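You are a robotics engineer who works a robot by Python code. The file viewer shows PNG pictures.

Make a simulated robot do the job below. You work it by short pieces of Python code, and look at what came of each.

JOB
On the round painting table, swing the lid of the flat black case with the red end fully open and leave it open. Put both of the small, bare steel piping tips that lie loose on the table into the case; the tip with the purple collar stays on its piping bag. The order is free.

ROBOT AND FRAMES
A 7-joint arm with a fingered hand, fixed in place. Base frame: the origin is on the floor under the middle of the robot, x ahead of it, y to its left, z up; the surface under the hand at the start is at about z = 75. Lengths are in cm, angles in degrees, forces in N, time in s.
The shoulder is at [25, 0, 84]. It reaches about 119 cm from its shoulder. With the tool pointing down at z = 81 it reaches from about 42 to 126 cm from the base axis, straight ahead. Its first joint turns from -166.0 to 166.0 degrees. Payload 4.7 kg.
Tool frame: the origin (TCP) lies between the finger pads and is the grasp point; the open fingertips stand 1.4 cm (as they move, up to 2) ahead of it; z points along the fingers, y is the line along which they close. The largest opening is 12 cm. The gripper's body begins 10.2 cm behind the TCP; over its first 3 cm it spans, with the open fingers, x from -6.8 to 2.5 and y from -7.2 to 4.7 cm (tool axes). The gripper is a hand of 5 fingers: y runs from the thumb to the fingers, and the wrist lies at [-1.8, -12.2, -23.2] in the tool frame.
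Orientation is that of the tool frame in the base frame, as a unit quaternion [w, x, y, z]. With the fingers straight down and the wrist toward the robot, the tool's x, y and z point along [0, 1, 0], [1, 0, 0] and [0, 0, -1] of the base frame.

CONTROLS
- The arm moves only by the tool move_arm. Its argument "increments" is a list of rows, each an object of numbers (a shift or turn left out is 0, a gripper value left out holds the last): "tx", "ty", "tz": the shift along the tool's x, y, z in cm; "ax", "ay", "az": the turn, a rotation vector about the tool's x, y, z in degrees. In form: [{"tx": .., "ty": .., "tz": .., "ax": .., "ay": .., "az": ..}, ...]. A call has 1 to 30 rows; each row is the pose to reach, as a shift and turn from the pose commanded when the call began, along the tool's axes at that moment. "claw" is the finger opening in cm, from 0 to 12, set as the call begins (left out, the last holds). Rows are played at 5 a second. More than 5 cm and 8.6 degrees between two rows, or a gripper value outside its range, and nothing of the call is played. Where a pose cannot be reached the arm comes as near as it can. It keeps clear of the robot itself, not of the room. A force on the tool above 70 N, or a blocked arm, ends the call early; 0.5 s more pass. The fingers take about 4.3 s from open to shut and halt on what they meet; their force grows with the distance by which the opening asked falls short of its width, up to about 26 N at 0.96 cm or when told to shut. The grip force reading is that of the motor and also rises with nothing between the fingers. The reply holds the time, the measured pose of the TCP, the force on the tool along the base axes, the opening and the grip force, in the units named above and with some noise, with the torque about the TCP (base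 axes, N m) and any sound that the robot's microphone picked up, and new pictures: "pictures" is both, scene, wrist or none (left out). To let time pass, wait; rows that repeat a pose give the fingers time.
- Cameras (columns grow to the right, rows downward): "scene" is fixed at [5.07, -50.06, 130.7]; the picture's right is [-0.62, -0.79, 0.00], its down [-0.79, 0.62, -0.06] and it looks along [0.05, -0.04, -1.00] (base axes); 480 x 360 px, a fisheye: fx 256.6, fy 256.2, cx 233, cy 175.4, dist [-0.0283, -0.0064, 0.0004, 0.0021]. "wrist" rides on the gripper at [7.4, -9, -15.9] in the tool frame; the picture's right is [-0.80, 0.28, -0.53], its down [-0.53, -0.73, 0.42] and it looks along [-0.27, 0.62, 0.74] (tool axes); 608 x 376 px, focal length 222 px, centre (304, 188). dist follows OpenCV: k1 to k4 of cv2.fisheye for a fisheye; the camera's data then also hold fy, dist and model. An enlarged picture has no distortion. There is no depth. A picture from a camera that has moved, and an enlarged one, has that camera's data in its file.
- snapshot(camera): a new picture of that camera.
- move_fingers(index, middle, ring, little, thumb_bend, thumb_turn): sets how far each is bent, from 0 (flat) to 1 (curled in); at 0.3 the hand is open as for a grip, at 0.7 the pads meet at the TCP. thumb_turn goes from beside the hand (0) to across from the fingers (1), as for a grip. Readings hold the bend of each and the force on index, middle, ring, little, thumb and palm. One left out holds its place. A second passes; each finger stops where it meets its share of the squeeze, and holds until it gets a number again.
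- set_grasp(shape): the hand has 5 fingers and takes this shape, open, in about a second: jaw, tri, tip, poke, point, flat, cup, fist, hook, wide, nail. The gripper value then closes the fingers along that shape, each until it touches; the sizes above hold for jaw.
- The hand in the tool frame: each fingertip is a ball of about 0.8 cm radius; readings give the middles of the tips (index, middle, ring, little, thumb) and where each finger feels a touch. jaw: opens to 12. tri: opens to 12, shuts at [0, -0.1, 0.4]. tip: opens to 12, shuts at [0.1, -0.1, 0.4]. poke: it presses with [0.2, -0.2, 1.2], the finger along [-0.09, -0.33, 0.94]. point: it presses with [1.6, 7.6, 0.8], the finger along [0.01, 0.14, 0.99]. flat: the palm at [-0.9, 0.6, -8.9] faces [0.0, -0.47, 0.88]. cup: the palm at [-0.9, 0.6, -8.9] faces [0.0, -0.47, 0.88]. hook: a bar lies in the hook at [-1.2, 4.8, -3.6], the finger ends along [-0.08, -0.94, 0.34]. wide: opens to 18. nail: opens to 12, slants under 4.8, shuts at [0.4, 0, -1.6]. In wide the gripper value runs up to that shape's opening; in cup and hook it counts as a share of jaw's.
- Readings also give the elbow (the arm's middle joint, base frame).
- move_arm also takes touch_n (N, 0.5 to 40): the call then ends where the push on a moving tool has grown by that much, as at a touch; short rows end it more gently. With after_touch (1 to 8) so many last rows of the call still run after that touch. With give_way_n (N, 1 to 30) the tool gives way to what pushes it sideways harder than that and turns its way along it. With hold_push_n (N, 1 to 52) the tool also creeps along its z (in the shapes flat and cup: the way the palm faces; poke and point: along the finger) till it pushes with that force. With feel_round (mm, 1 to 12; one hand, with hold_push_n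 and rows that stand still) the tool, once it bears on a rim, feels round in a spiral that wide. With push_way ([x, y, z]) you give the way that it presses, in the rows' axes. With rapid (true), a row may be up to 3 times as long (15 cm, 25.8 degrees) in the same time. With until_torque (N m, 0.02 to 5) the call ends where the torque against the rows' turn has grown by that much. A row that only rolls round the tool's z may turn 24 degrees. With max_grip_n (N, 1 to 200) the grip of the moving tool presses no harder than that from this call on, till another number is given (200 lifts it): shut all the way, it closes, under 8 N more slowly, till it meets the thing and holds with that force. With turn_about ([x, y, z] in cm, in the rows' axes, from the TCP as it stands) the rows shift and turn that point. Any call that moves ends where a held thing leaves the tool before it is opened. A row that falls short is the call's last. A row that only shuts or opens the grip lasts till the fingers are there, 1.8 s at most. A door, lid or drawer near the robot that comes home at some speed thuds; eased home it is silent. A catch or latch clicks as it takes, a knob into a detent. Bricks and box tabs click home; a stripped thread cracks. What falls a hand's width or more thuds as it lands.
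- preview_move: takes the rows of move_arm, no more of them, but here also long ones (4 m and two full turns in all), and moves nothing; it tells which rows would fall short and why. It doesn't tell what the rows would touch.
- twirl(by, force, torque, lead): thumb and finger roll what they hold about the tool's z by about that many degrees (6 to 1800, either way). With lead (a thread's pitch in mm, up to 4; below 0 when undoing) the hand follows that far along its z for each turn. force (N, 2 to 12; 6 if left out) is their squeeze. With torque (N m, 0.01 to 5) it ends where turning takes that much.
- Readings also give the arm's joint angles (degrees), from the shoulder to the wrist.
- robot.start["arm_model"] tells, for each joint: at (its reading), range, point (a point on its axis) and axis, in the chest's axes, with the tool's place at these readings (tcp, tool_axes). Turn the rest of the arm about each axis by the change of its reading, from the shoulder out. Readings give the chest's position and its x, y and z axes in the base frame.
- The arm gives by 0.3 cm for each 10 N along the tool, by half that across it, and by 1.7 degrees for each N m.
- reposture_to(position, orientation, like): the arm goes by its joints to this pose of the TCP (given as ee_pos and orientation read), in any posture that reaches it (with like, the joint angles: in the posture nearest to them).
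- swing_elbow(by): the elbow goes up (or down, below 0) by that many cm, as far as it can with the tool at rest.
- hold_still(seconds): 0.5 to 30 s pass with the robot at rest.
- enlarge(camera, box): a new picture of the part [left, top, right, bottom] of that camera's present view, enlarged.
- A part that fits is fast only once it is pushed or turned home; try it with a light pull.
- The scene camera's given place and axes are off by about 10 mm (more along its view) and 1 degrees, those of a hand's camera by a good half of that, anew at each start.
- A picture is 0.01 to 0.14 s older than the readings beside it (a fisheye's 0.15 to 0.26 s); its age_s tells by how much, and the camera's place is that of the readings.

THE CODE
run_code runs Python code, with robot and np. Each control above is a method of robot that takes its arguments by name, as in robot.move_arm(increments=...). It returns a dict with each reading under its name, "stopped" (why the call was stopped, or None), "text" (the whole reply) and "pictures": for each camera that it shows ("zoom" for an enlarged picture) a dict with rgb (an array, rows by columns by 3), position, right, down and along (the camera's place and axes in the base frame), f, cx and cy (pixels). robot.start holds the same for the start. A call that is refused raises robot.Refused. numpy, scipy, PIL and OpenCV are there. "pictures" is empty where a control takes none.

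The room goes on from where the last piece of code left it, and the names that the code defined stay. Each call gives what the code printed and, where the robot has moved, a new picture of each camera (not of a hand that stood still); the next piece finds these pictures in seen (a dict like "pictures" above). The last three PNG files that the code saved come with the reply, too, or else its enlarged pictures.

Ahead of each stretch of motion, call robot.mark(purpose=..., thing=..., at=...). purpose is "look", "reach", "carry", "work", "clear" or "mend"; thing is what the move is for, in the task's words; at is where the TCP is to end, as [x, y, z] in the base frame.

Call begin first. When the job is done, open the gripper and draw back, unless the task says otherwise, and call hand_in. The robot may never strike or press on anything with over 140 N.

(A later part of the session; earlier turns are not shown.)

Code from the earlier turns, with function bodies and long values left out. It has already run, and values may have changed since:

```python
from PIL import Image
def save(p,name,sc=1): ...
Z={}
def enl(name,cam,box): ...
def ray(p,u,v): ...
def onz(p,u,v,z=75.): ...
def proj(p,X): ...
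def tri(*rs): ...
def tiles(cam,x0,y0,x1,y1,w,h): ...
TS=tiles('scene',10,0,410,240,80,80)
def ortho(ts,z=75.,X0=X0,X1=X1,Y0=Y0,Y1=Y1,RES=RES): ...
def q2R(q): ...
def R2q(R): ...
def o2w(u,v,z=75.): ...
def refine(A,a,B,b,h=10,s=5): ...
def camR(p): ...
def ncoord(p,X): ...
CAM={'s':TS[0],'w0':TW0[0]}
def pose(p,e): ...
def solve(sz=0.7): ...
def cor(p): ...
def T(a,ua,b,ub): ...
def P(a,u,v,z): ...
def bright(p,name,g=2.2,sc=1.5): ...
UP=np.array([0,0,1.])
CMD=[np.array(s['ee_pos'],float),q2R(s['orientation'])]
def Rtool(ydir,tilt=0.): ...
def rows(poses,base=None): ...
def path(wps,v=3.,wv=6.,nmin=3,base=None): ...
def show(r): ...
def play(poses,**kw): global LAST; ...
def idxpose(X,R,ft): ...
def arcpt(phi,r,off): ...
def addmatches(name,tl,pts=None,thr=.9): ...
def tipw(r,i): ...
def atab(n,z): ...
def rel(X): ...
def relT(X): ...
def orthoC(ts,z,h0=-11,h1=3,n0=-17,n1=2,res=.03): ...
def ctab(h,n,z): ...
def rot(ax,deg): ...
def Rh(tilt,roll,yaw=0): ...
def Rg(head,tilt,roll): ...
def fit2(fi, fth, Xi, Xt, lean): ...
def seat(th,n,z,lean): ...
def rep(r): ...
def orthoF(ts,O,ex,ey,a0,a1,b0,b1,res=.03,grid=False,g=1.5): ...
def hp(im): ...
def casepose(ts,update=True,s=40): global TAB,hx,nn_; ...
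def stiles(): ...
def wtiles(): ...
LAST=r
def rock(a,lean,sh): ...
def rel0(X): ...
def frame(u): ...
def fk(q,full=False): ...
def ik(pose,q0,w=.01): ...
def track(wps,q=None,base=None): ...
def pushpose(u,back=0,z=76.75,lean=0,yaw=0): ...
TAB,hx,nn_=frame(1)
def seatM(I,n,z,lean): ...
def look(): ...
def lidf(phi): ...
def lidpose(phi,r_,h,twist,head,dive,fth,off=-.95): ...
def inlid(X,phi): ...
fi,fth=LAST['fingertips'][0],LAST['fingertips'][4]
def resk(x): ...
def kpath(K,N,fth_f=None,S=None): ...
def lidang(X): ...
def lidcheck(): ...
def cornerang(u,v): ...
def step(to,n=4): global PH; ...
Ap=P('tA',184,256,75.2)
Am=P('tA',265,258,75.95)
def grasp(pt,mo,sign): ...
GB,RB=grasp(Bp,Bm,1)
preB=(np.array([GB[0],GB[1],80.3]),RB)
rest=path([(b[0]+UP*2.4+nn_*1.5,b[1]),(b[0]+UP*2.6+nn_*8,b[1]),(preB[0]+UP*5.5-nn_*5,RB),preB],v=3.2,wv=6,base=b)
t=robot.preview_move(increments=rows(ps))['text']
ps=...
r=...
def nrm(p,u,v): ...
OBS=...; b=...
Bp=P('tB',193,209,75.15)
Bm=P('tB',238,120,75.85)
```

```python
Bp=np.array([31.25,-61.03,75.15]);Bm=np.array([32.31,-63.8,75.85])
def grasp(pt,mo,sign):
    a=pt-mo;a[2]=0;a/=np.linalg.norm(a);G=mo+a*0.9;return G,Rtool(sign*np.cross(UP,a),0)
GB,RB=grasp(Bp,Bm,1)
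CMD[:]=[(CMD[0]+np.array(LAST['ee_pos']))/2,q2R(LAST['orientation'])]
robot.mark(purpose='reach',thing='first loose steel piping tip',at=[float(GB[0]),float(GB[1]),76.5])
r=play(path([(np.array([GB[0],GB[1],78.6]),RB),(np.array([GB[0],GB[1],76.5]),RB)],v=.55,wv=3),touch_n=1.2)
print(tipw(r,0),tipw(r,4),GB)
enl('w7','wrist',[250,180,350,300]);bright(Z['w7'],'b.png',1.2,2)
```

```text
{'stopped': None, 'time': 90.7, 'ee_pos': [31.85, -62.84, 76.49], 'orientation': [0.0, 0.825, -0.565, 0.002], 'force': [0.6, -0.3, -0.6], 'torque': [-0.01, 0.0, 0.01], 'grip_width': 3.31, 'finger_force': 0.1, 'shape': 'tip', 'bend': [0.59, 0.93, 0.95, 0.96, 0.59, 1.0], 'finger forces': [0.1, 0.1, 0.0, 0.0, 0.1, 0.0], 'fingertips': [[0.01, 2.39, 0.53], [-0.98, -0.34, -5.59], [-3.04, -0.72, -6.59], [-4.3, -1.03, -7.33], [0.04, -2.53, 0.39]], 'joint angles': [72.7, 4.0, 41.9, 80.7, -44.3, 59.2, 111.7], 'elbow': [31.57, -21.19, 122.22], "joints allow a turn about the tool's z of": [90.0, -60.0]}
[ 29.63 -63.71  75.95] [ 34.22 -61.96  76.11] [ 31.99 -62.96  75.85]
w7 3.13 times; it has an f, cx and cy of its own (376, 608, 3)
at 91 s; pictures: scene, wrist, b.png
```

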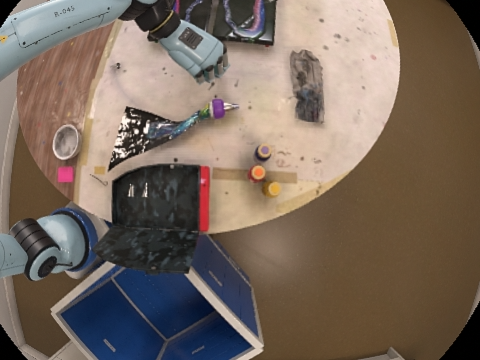

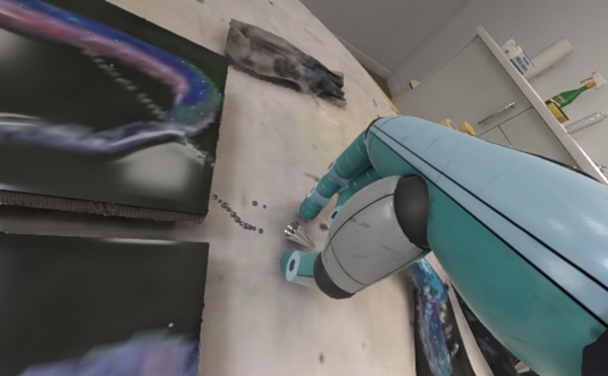

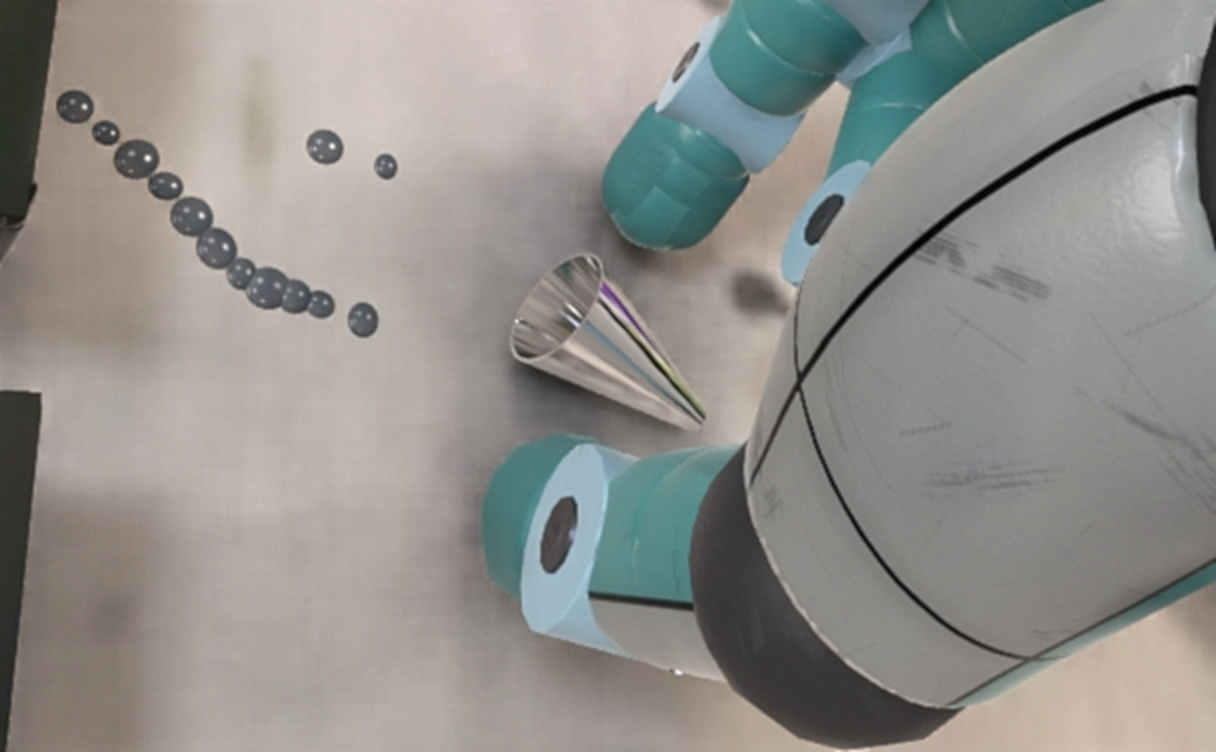

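```python
g=(CMD[0]+CMD[1][:,0]*.2-UP*.08,CMD[1])
r=play([g]*10,claw=0,max_grip_n=4)
enl('w7','wrist',[250,180,350,300]);bright(Z['w7'],'b.png',1.2,2)
```

```text
{'stopped': None, 'time': 93.0, 'ee_pos': [32.0, -63.16, 76.49], 'orientation': [0.0, 0.825, -0.565, 0.002], 'force': [-0.7, 0.4, 3.2], 'mean force': [-0.66, -0.12, 2.69], 'torque': [-0.01, 0.03, -0.02], 'grip_width': 0.81, 'finger_force': 4.0, 'shape': 'tip', 'bend': [0.66, 0.98, 0.99, 1.0, 0.67, 1.0], 'finger forces': [6.2, 0.0, 0.1, 0.0, 4.6, 0.0], 'fingertips': [[0.06, 1.15, 0.5], [-0.94, -0.41, -6.59], [-2.89, -0.62, -7.29], [-4.41, -0.74, -8.0], [-0.05, -1.54, 0.42]], 'touch': [[0.3, 0.93, 0.77], None, None, None, [0.19, -0.76, 0.5]], 'joint angles': [72.7, 4.3, 41.9, 80.5, -44.3, 59.3, 111.7], 'elbow': [31.71, -21.17, 121.9], "joints allow a turn about the tool's z of": [90.0, -60.0]}
w7 3.13 times; it has an f, cx and cy of its own (376, 608, 3)
at 93 s; pictures: scene, wrist, b.png
```

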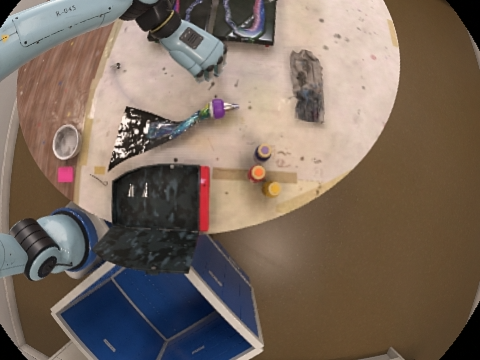

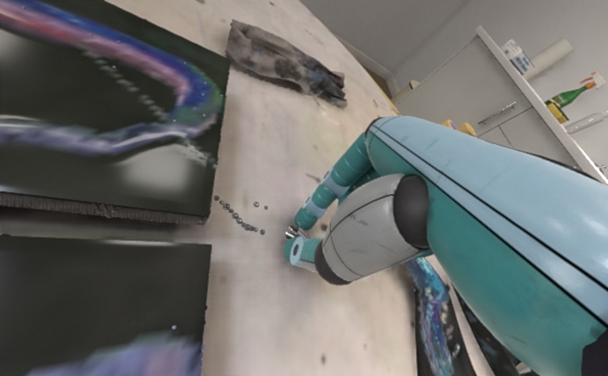

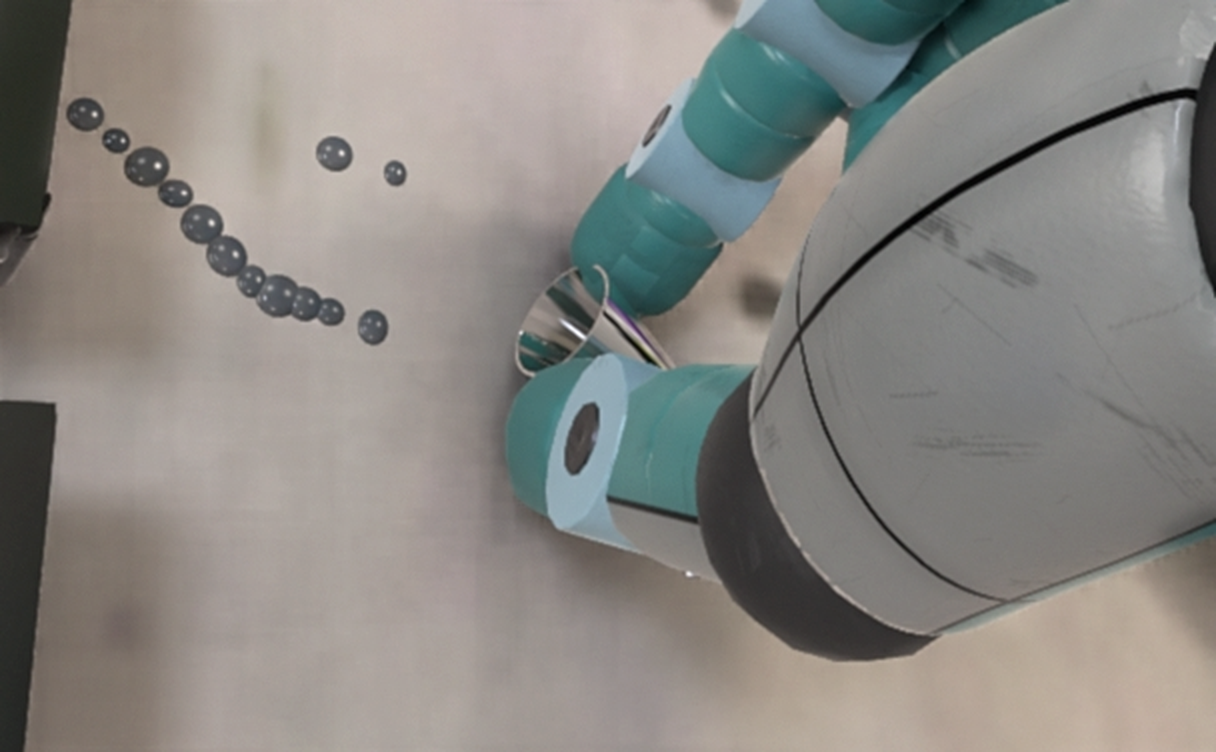

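```python
RP=Rtool(-hx,0);PB=ctab(1.3,-6.3,76.9)
robot.mark(purpose='carry',thing='first loose steel piping tip',at=[float(v) for v in PB])
p0,R0=CMD
ps=[(p0+UP*z,R0) for z in (.3,.8,1.6,2.5)]
ps+=path([(p0+UP*6.3-nn_*1.5,R0),(ctab(-1,6,83.5),rot(UP,-8)@RP),(PB+UP*5.2+nn_*1.5,RP),(PB+UP*3,RP)],v=2.2,wv=5,base=ps[-1])[1:]
print(len(ps));r=play(ps);rep(r)
enl('w7','wrist',[170,150,400,376]);bright(Z['w7'],'b.png',1.5,2)
```

```text
23
{'stopped': 'stopped in row 18: the held thing left the tool; the commanded pose is now the measured one', 'time': 97.2, 'ee_pos': [18.83, -42.0, 82.99], 'orientation': [0.003, 0.931, -0.364, 0.002], 'force': [0.8, -0.1, 0.6], 'torque': [-0.02, 0.01, 0.0], 'grip_width': 0.0, 'finger_force': 3.0, 'shape': 'tip', 'bend': [0.67, 0.93, 0.95, 0.96, 0.7, 1.0], 'finger forces': [0.0, 0.0, 0.1, 0.0, 0.0, 0.1], 'fingertips': [[0.2, 0.61, 0.41], [-0.94, -0.47, -5.58], [-3.07, -0.85, -6.57], [-4.32, -0.99, -7.33], [-0.03, -0.8, 0.33]], 'joint angles': [88.8, -33.6, 41.6, 117.6, -46.7, 34.8, 78.5], 'elbow': [24.96, 5.79, 127.78], "joints allow a turn about the tool's z of": [130.0, -20.0], 'stopped in row 18': 'the held thing left the tool; the commanded pose is now the measured one'}
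0 [ 0.34 -1.21 82.58] None 0.0
4 [ 1.76 -1.36 82.66] None 0.0
w7 1.66 times; it has an f, cx and cy of its own (376, 608, 3)
at 97 s; pictures: scene, wrist, b.png
```

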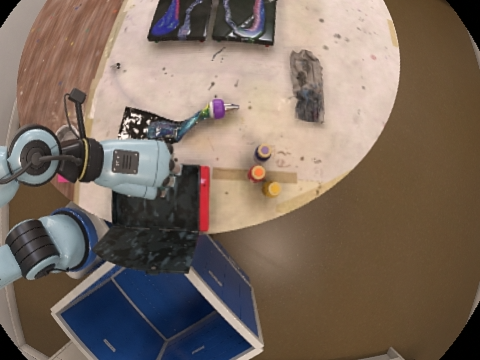

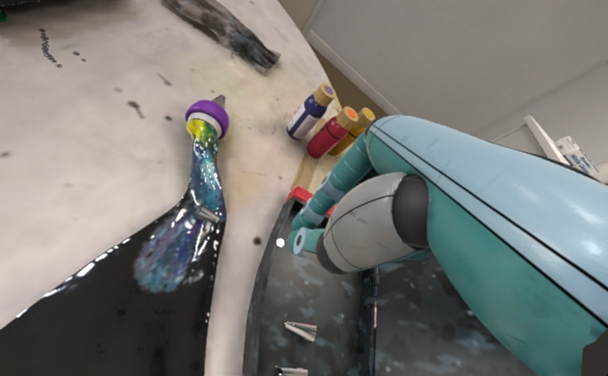

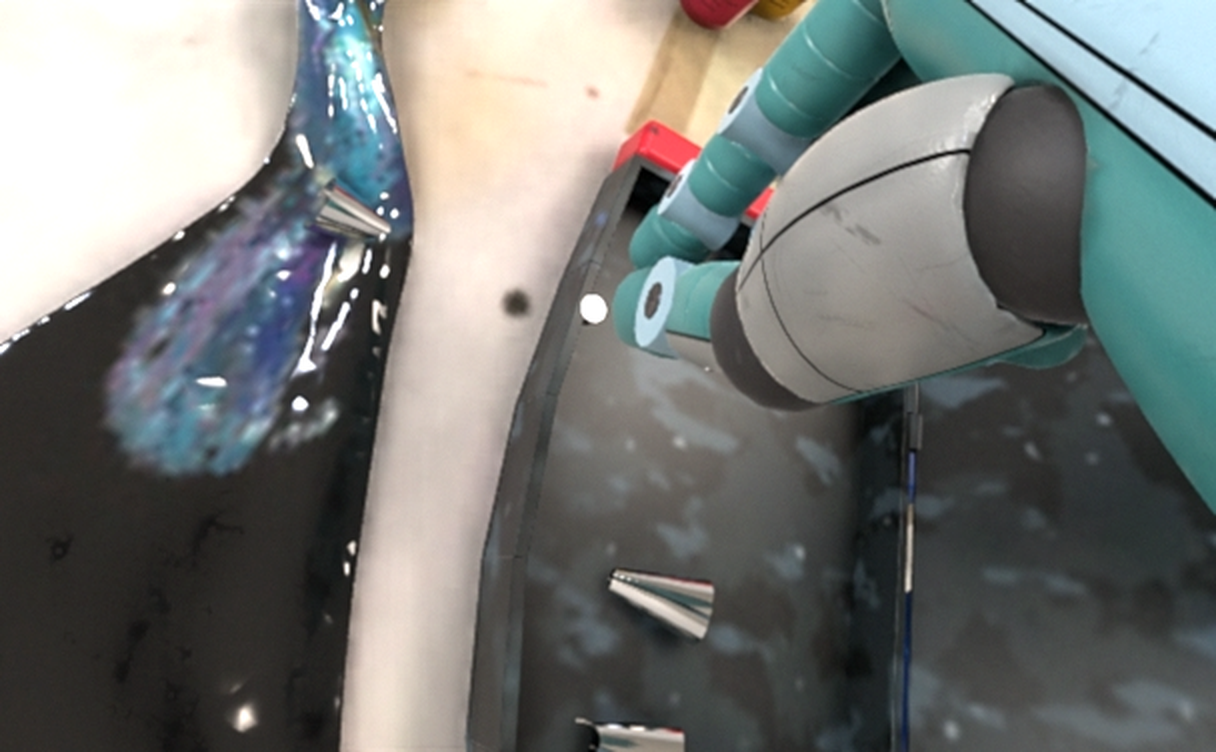

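```python
r=robot.hold_still(seconds=1.0);show(r);LAST=r
enl('w7','wrist',[150,170,270,260]);bright(Z['w7'],'b.png',1.2,2)
enl('s8','scene',[140,90,210,160]);bright(Z['s8'],'a.png',1.2,2)
```

```text
{'stopped': None, 'time': 101.4, 'ee_pos': [18.82, -41.98, 83.0], 'orientation': [0.003, 0.931, -0.364, 0.001], 'force': [-0.1, 0.1, -0.5], 'mean force': [0.07, 0.09, -0.07], 'torque': [0.01, -0.02, 0.01], 'grip_width': 0.0, 'finger_force': 2.9, 'shape': 'tip', 'bend': [0.7, 0.97, 0.98, 0.99, 0.68, 1.0], 'finger forces': [0.0, 0.0, 0.0, 0.0, 0.1, 0.1], 'fingertips': [[0.27, 0.19, 0.34], [-1.04, -0.55, -6.21], [-2.92, -0.64, -7.21], [-4.32, -0.94, -7.92], [-0.04, -1.15, 0.23]], 'joint angles': [88.7, -33.6, 41.6, 117.6, -46.7, 34.9, 78.5], 'elbow': [25.16, 5.8, 127.52]}
w7 4.18 times; it has an f, cx and cy of its own (376, 608, 3)
s8 6.07 times; it has an f, cx and cy of its own (480, 480, 3)
at 102 s; pictures: scene, wrist, b.png, a.png
```

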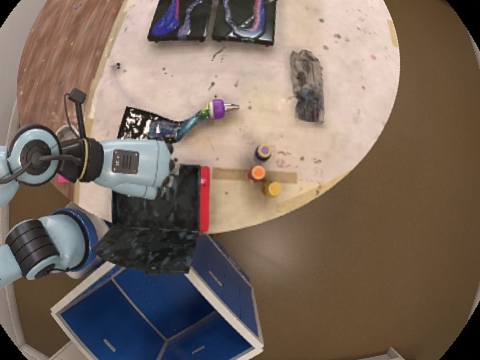

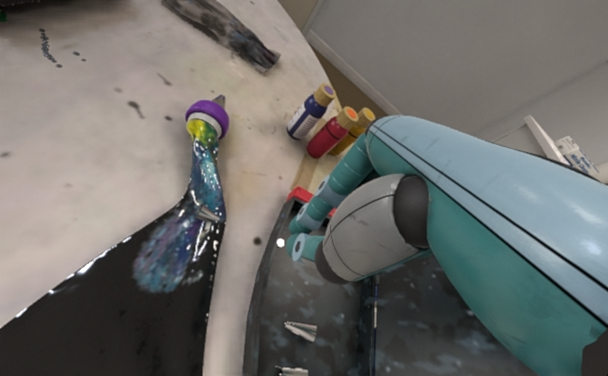

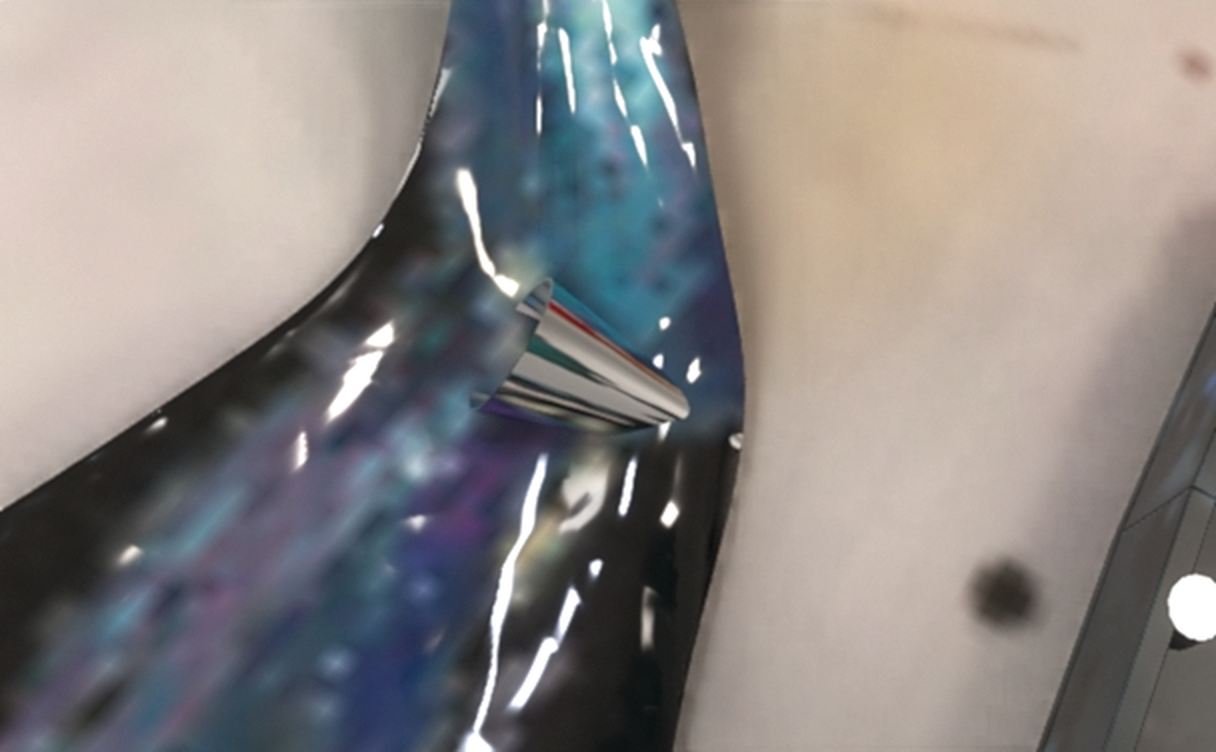

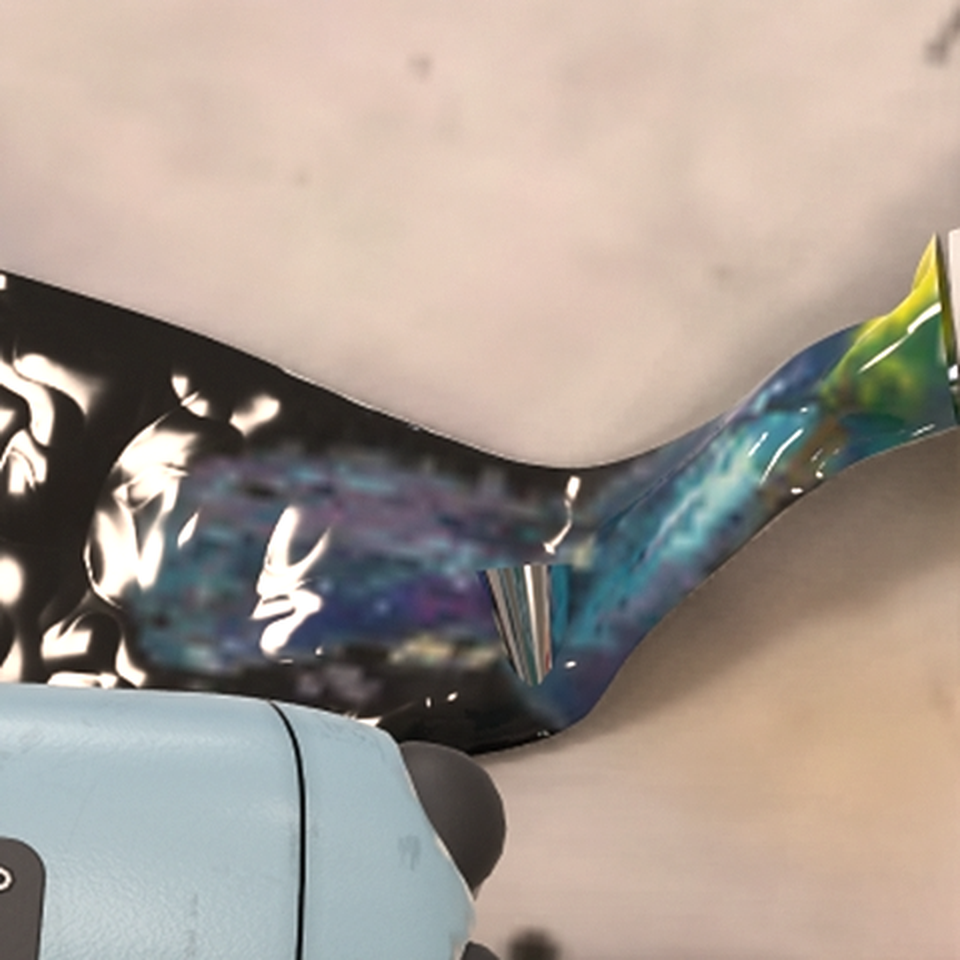

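```python
for nm,a,b in [('pt',(533,683),(683,412)),('mouth',(524,567),(511,343)),('mR',(569,564),(548,279)),('mL',(479,571),(473,407))]:
    print(nm,T('s8',np.array(a)/2,'w7',np.array(b)/2))
TW4=tiles('wrist',0,94,304,376,152,94);TS4=tiles('scene',90,80,250,160,80,80)
kw=dict(X0=15,X1=40,Y0=-66,Y1=-28,RES=.06)
Image.fromarray(np.hstack([ortho([cor(p) for p in t],76.5,**kw) for t in (TS,TS4,TW4)])).save('a.png')
```

```text
pt (array([ 23.07, -46.64,  75.53]), array([0.12, 0.12]))
mouth (array([ 24.85, -47.83,  75.62]), array([0.1, 0.1]))
mR (array([ 24.32, -48.52,  75.79]), array([0.1, 0.1]))
mL (array([ 25.36, -47.15,  75.48]), array([0.09, 0.09]))
at 104 s; pictures: a.png
```

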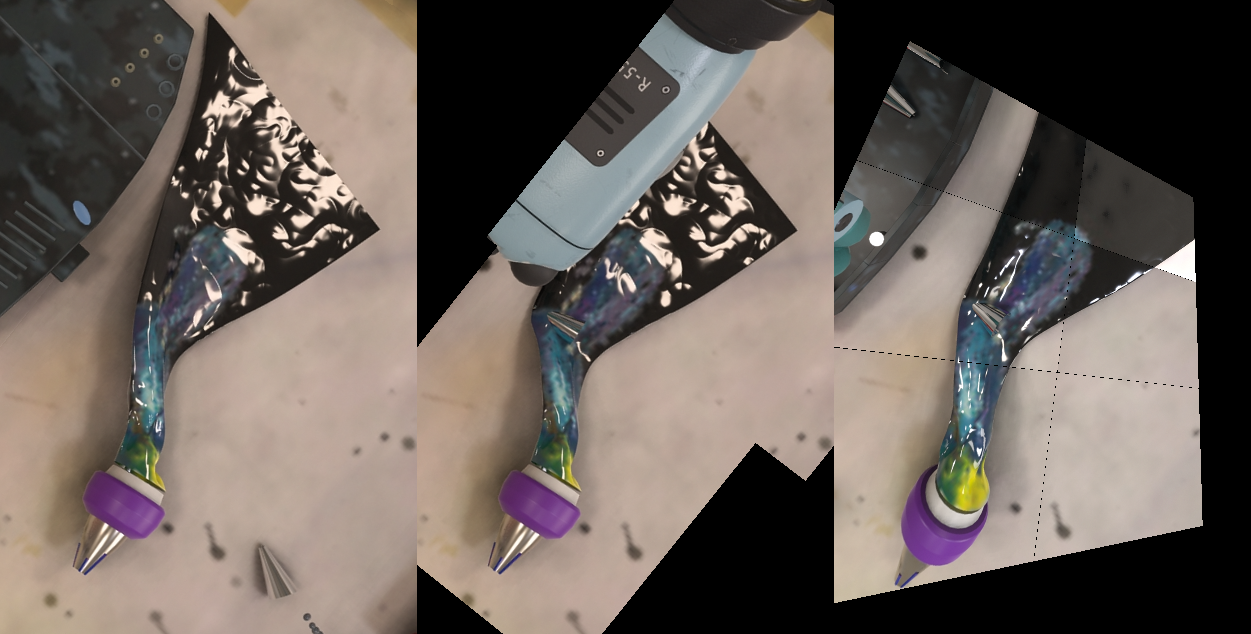

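```python
Bm=np.array([24.85,-47.83,75.9]);Bp=Bm+3.05*np.array([np.cos(np.radians(144.5)),np.sin(np.radians(144.5)),-.22])
GB,RB=grasp(Bp,Bm,1)
CMD[:]=[np.array(LAST['ee_pos']),q2R(LAST['orientation'])]
pre=(np.array([GB[0],GB[1],79.5])-RB[:,0]*.4,RB)
robot.mark(purpose='mend',thing='first loose steel piping tip, fallen on the bag',at=[float(v) for v in pre[0]])
r=robot.set_grasp(shape='nail');show(r)
r=play(path([(pre[0]+UP*2.3-nn_*1,RB),pre],v=.8,wv=3),claw=2.7)
print(tipw(r,0),tipw(r,4),GB)
enl('w7','wrist',[230,170,370,320]);bright(Z['w7'],'b.png',1.2,2)
enl('s8','scene',[130,80,220,170]);bright(Z['s8'],'a.png',1.2,2)
```

```text
{'stopped': None, 'time': 105.0, 'ee_pos': [18.82, -41.98, 83.0], 'orientation': [0.003, 0.931, -0.364, 0.001], 'force': [0.8, -1.1, -1.0], 'torque': [0.03, 0.02, 0.01], 'grip_width': 11.17, 'finger_force': 0.0, 'shape': 'nail', 'bend': [0.31, 0.93, 0.96, 0.97, 0.34, 0.98], 'finger forces': [0.0, 0.0, 0.0, 0.1, 0.0, 0.0], 'fingertips': [[0.08, 6.61, 0.36], [-1.04, -0.54, -5.64], [-2.93, -0.95, -6.67], [-4.43, -0.84, -7.54], [0.0, -6.96, 0.2]], 'joint angles': [88.7, -33.6, 41.6, 117.6, -46.7, 34.9, 78.5], 'elbow': [25.16, 5.8, 127.52]}
{'stopped': None, 'time': 108.6, 'ee_pos': [23.85, -47.1, 79.43], 'orientation': [0.0, 0.953, -0.303, -0.001], 'force': [0.2, 0.3, 0.0], 'torque': [0.0, -0.01, 0.01], 'grip_width': 2.79, 'finger_force': 0.1, 'shape': 'nail', 'bend': [0.71, 0.93, 0.95, 0.96, 0.48, 1.0], 'finger forces': [0.1, 0.0, 0.1, 0.0, 0.0, 0.1], 'fingertips': [[0.24, 2.15, -1.49], [-1.06, -0.5, -5.65], [-3.01, -0.91, -6.56], [-4.25, -0.98, -7.39], [0.22, -2.29, -1.67]], 'joint angles': [83.1, -27.8, 46.7, 111.2, -51.5, 31.2, 83.0], 'elbow': [25.21, -0.32, 127.25], "joints allow a turn about the tool's z of": [130.0, -20.0]}
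[ 22.81 -48.99  80.92] [ 25.36 -45.36  81.1 ] [ 24.12 -47.31  75.9 ]
w7 2.51 times; it has an f, cx and cy of its own (376, 608, 3)
s8 4.66 times; it has an f, cx and cy of its own (480, 480, 3)
at 109 s; pictures: scene, wrist, b.png, a.png
```

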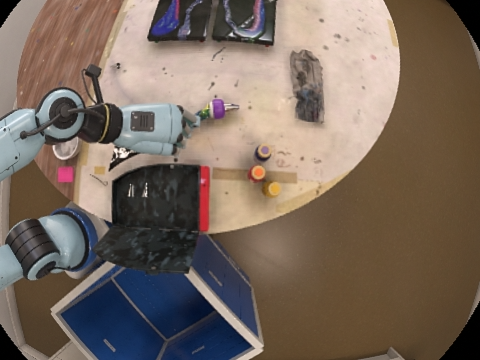

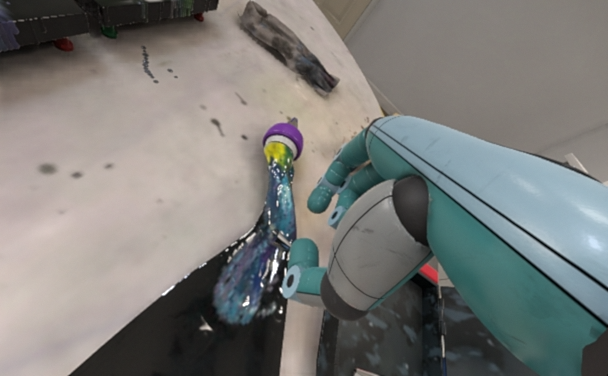

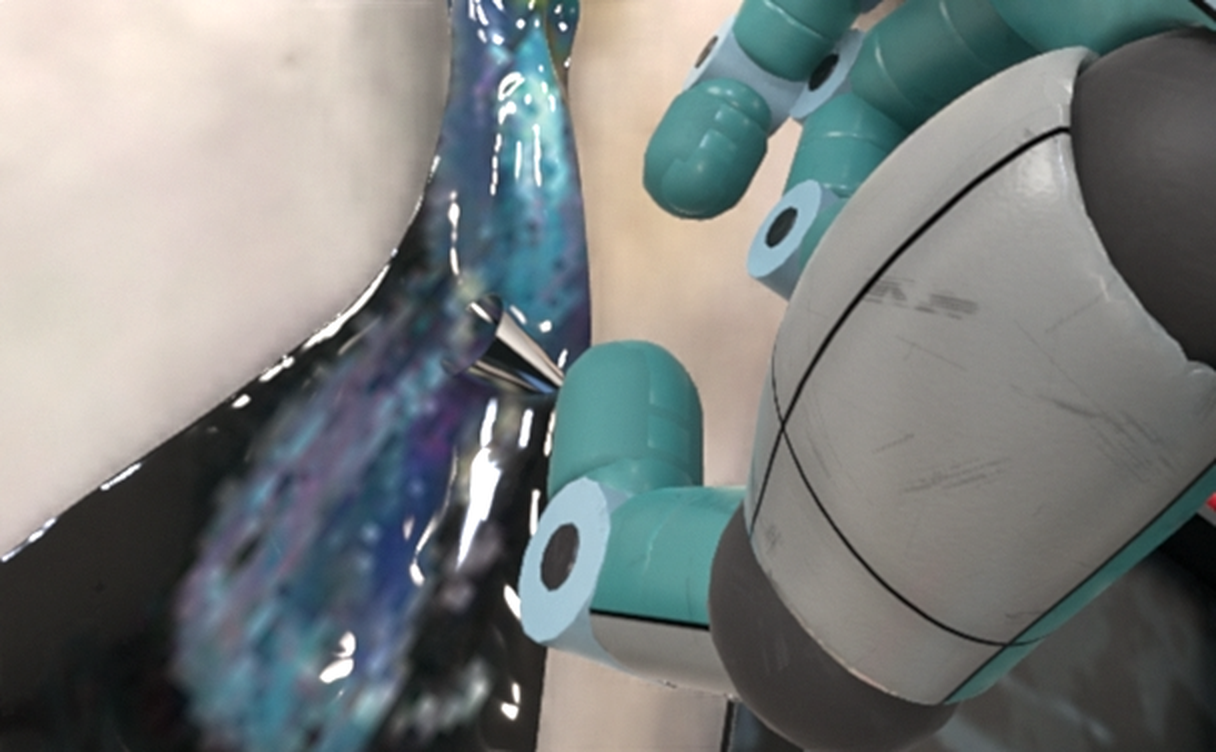

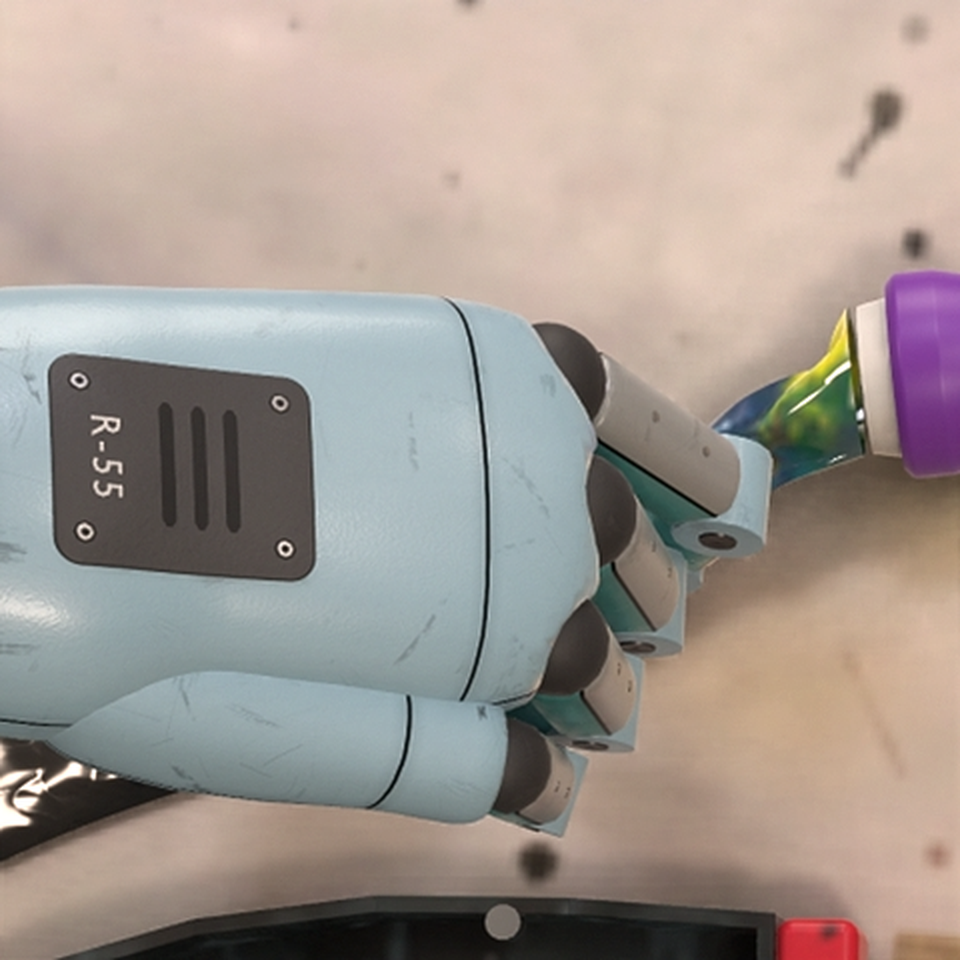

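```python
oS=cor(TS[0])['position'];dS=np.array([24.85,-47.83,75.62])-oS;dS/=np.linalg.norm(dS)
X,e=tri((oS,dS),ray(cor(Z['w7']),474/2,336/2));print(X,e)
Bm=(X+np.array([24.85,-47.83,75.62]))/2
G=Bm-RB[:,0]*.65;tg=G-RB@np.array([.28,-.07,0]);print(tg)
CMD[:]=[(CMD[0]+np.array(LAST['ee_pos']))/2,q2R(LAST['orientation'])]
robot.mark(purpose='mend',thing='first loose steel piping tip, fallen on the bag',at=[float(tg[0]),float(tg[1]),74.5])
ps=path([(np.array([tg[0],tg[1],77.2]),RB),(np.array([tg[0],tg[1],75.1]),RB)],v=.6,wv=3)
ps+=[(np.array([tg[0],tg[1],z]),RB) for z in np.arange(74.95,74.1,-.1)]
r=play(ps,touch_n=1.5);print(tipw(r,0),tipw(r,4))
enl('w7','wrist',[250,180,360,300]);bright(Z['w7'],'b.png',1.4,2)
```

```text
[ 24.91 -47.85  75.47] [0.027297913018189485, 0.02729791301819404]
[ 24.08 -47.36  75.54]
{'stopped': "stopped in row 19: the force on the tool changed by as much as was asked; the commanded pose now lies on the row's line, as far along as the tool got", 'time': 113.2, 'ee_pos': [23.93, -47.53, 74.31], 'orientation': [0.001, 0.953, -0.303, 0.0], 'force': [0.3, -0.6, 2.7], 'torque': [-0.05, -0.01, -0.04], 'grip_width': 2.72, 'finger_force': 0.1, 'shape': 'nail', 'bend': [0.71, 0.93, 0.95, 0.96, 0.48, 1.0], 'finger forces': [0.0, 0.0, 0.0, 0.0, 0.1, 0.0], 'fingertips': [[0.24, 2.15, -1.49], [-1.06, -0.5, -5.65], [-3.01, -0.91, -6.56], [-4.25, -0.98, -7.39], [0.22, -2.29, -1.67]], 'joint angles': [82.8, -28.2, 55.0, 108.5, -59.3, 28.3, 92.1], 'elbow': [25.47, -3.3, 125.17], "joints allow a turn about the tool's z of": [130.0, -180.0], 'stopped in row 19': "the force on the tool changed by as much as was asked; the commanded pose now lies on the row's line, as far along as the tool got"}
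[ 22.89 -49.42  75.8 ] [ 25.43 -45.78  75.98]
w7 3.13 times; it has an f, cx and cy of its own (376, 608, 3)
at 114 s; pictures: scene, wrist, b.png
```

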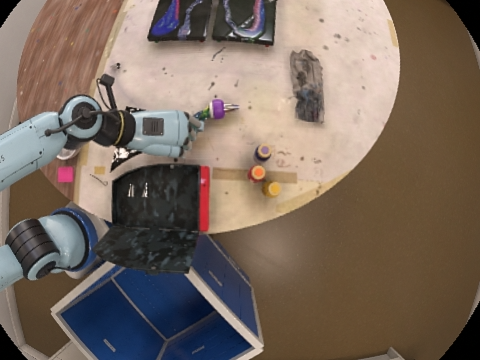

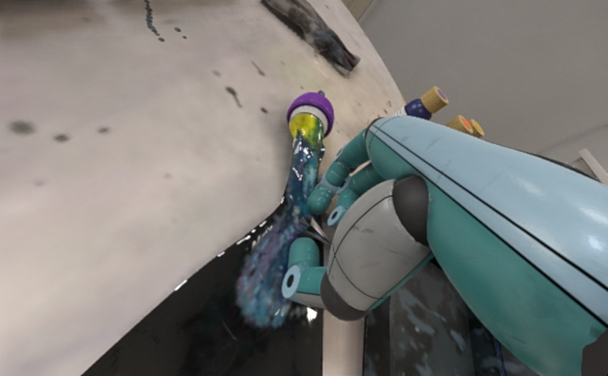

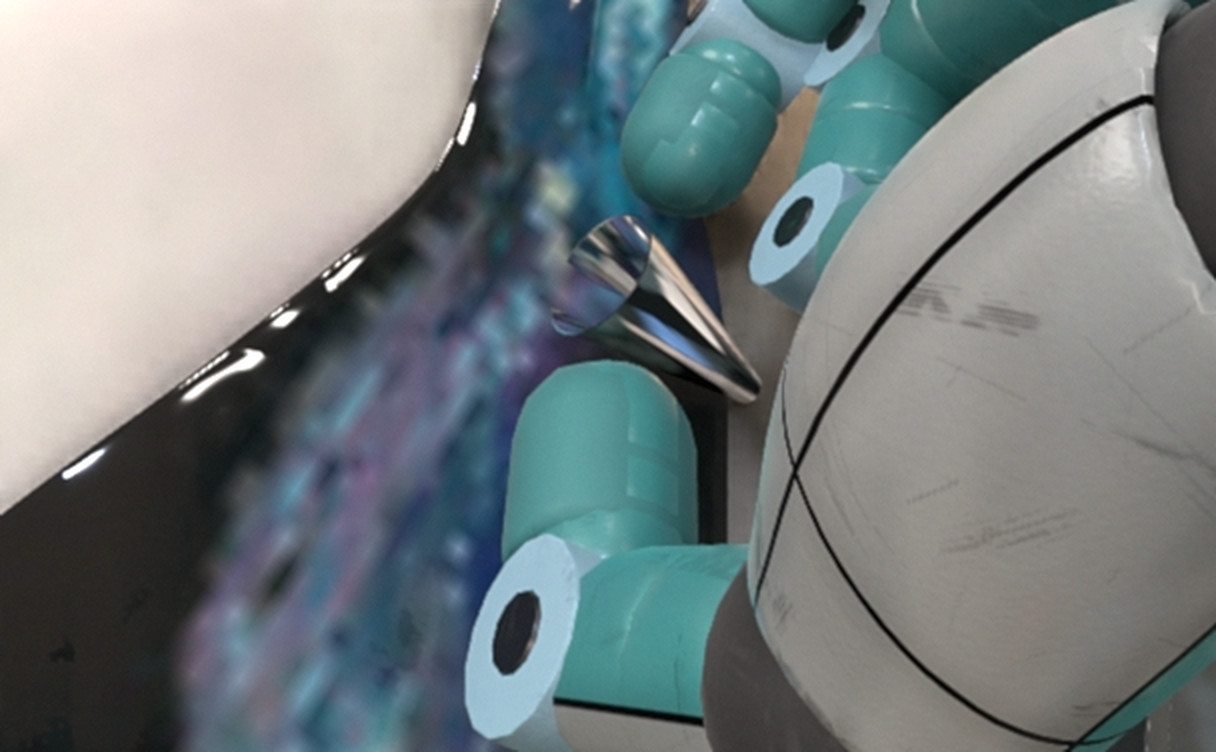

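```python
g=(CMD[0]+UP*.1+CMD[1][:,0]*.1,CMD[1])
r=play([g]*8,claw=0,max_grip_n=4);print(tipw(r,0),tipw(r,4))
enl('w7','wrist',[250,180,360,300]);bright(Z['w7'],'a.png',1.4,2)
if r['grip_width']>.6:
    p0,R0=CMD
    r=play([(p0+UP*z,R0) for z in (.4,1.0,1.6,2.0)]);print(tipw(r,0),tipw(r,4))
    enl('w7','wrist',[250,180,360,300]);bright(Z['w7'],'b.png',1.4,2)
```

```text
{'stopped': None, 'time': 118.7, 'ee_pos': [24.08, -47.36, 74.48], 'orientation': [0.0, 0.953, -0.303, -0.001], 'force': [-0.2, -0.4, 0.7], 'mean force': [-0.07, -0.03, 0.63], 'torque': [0.02, 0.0, 0.01], 'grip_width': 0.97, 'finger_force': 3.3, 'shape': 'nail', 'bend': [0.74, 0.98, 0.99, 1.0, 0.48, 1.0], 'finger forces': [3.0, 0.0, 0.0, 0.1, 3.0, 0.0], 'fingertips': [[0.4, 1.18, -1.51], [-0.99, -0.42, -6.46], [-2.85, -0.73, -7.29], [-4.42, -0.74, -7.99], [0.25, -1.66, -1.69]], 'touch': [[0.51, 0.5, -1.38], None, None, None, [0.51, -1.01, -1.5]], 'joint angles': [82.7, -28.2, 54.9, 108.6, -59.1, 28.4, 92.0], 'elbow': [25.49, -3.12, 125.46], "joints allow a turn about the tool's z of": [130.0, -180.0]}
[ 23.73 -48.56  75.99] [ 25.25 -46.15  76.17]
w7 3.13 times; it has an f, cx and cy of its own (376, 608, 3)
{'stopped': None, 'time': 120.0, 'ee_pos': [24.04, -47.59, 76.36], 'orientation': [0.001, 0.953, -0.303, -0.001], 'force': [-0.5, 0.1, 0.7], 'torque': [0.0, 0.01, -0.06], 'grip_width': 0.97, 'finger_force': 3.6, 'shape': 'nail', 'bend': [0.74, 0.98, 1.0, 1.0, 0.48, 1.0], 'finger forces': [3.9, 0.0, 0.1, 0.0, 3.8, 0.0], 'fingertips': [[0.4, 1.18, -1.51], [-0.96, -0.38, -6.46], [-2.86, -0.7, -7.44], [-4.26, -0.84, -7.94], [0.25, -1.63, -1.74]], 'touch': [[0.49, 0.61, -1.36], None, None, None, [0.37, -0.99, -1.46]], 'joint angles': [82.6, -27.8, 51.7, 109.4, -55.9, 29.6, 88.4], 'elbow': [25.27, -2.51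, 126.03], "joints allow a turn about the tool's z of": [130.0, -30.0]}
[ 23.69 -48.78  77.87] [ 25.19 -46.4   78.1 ]
w7 3.13 times; it has an f, cx and cy of its own (376, 608, 3)
at 120 s; pictures: scene, wrist, a.png, b.png
```

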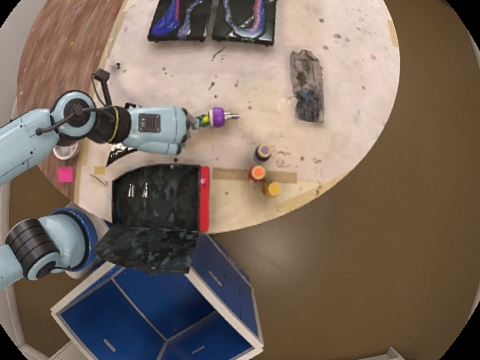

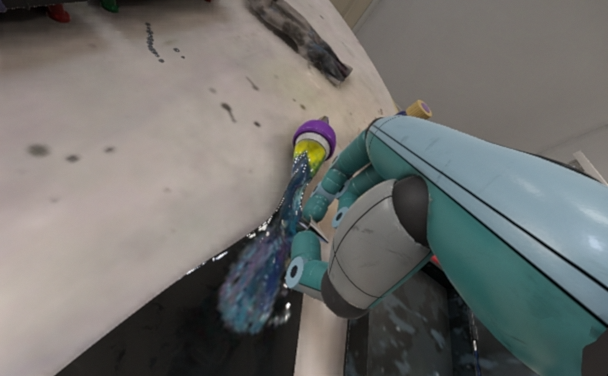

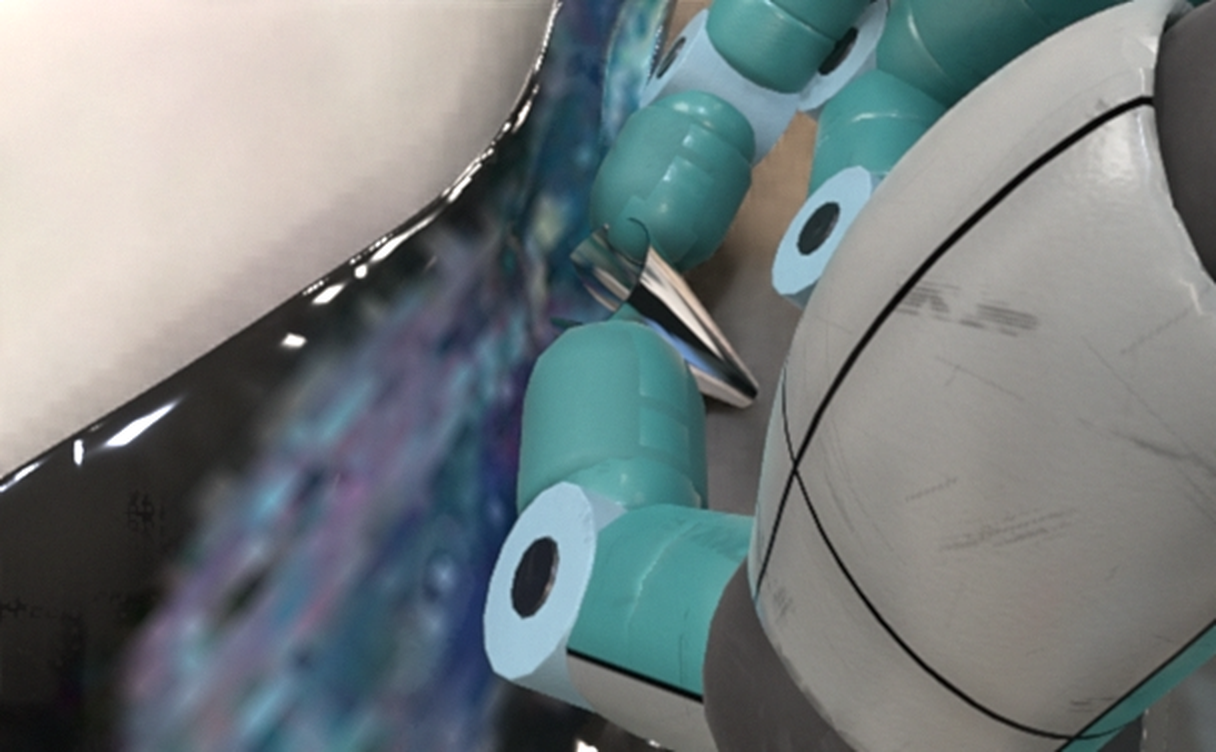

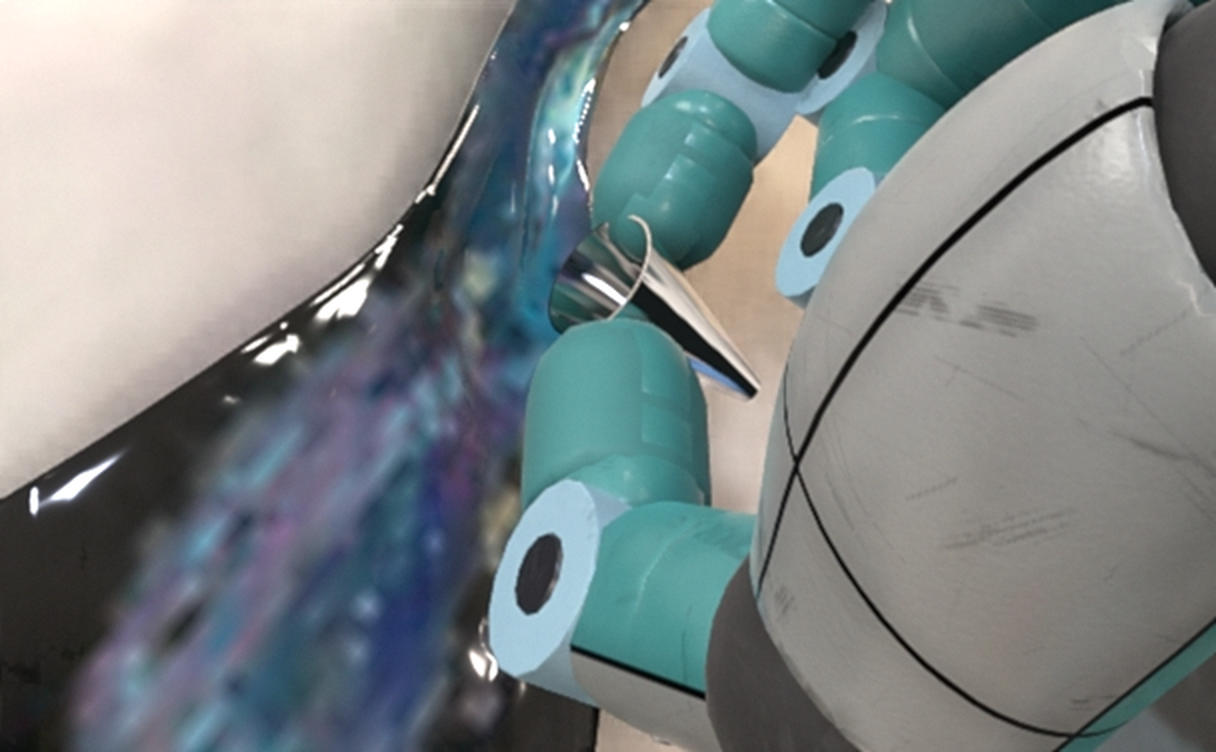

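```python
RP=rot(UP,28)@Rtool(-hx,0);PB=ctab(1.6,-8.0,74.85)
robot.mark(purpose='carry',thing='first loose steel piping tip',at=[float(v) for v in PB])
p0,R0=CMD
ps=path([(p0+UP*2.2-nn_*1.0,R0),(ctab(.8,-2,79.2),rot(UP,-8)@RP),(PB+UP*3.7+nn_*.5,RP),(PB+UP*1.8,RP),(PB+UP*.35,RP)],v=1.7,wv=5)
print(len(ps));r=play(ps);rep(r)
if not r['stopped']:
    r=play([(PB+UP*z,RP) for z in np.arange(.2,-.6,-.13)],touch_n=1.2);rep(r)
enl('w7','wrist',[200,150,400,376]);bright(Z['w7'],'b.png',1.5,2)
```

```text
15
{'stopped': None, 'time': 124.4, 'ee_pos': [14.35, -37.13, 75.26], 'orientation': [-0.003, 0.994, -0.105, 0.001], 'force': [0.0, 0.6, 0.7], 'torque': [0.02, 0.03, 0.0], 'grip_width': 0.97, 'finger_force': 3.8, 'shape': 'nail', 'bend': [0.74, 0.98, 1.0, 1.0, 0.48, 1.0], 'finger forces': [3.6, 0.0, 0.1, 0.0, 3.6, 0.0], 'fingertips': [[0.4, 1.18, -1.51], [-0.96, -0.38, -6.46], [-2.86, -0.7, -7.44], [-4.26, -0.84, -7.94], [0.25, -1.63, -1.74]], 'touch': [[0.49, 0.63, -1.39], None, None, None, [0.45, -1.0, -1.52]], 'joint angles': [111.7, -32.5, 41.7, 129.1, 46.5, 8.0, -53.8], 'elbow': [26.62, 4.76, 127.87], "joints allow a turn about the tool's z of": [0.0, -160.0]}
0 [ 0.99 -7.03 76.76] [ 1.52 -7.2  76.65] 3.6
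4 [ 3.42 -8.46 77.01] [ 2.95 -7.99 76.79] 3.6
{'stopped': "stopped in row 6: the force on the tool changed by as much as was asked; the commanded pose now lies on the row's line, as far along as the tool got", 'time': 126.0, 'ee_pos': [14.43, -37.16, 74.79], 'orientation': [-0.002, 0.994, -0.106, 0.001], 'force': [-0.8, -0.4, 0.4], 'torque': [0.0, -0.01, -0.01], 'grip_width': 1.0, 'finger_force': 3.5, 'shape': 'nail', 'bend': [0.74, 0.98, 1.0, 1.0, 0.48, 1.0], 'finger forces': [3.9, 0.0, 0.1, 0.0, 4.0, 0.0], 'fingertips': [[0.4, 1.18, -1.51], [-0.96, -0.38, -6.46], [-2.86, -0.7, -7.44], [-4.26, -0.84, -7.94], [0.25, -1.63, -1.74]], 'touch': [[0.54, 0.56, -1.47], None, None, None, [0.49, -0.96, -1.5]], 'joint angles': [111.8, -33.7, 43.8, 128.2, 47.2, 7.9, -54.6], 'elbow': [26.99, 4.69, 127.5], "joints allow a turn about the tool's z of": [0.0, -160.0], 'stopped in row 6': "the force on the tool changed by as much as was asked; the commanded pose now lies on the row's line, as far along as the tool got"}
0 [ 1.02 -6.95 76.3 ] [ 1.64 -7.11 76.26] 3.9
4 [ 3.45 -8.38 76.54] [ 2.96 -7.86 76.29] 4.0
w7 1.66 times; it has an f, cx and cy of its own (376, 608, 3)
at 126 s; pictures: scene, wrist, b.png
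```

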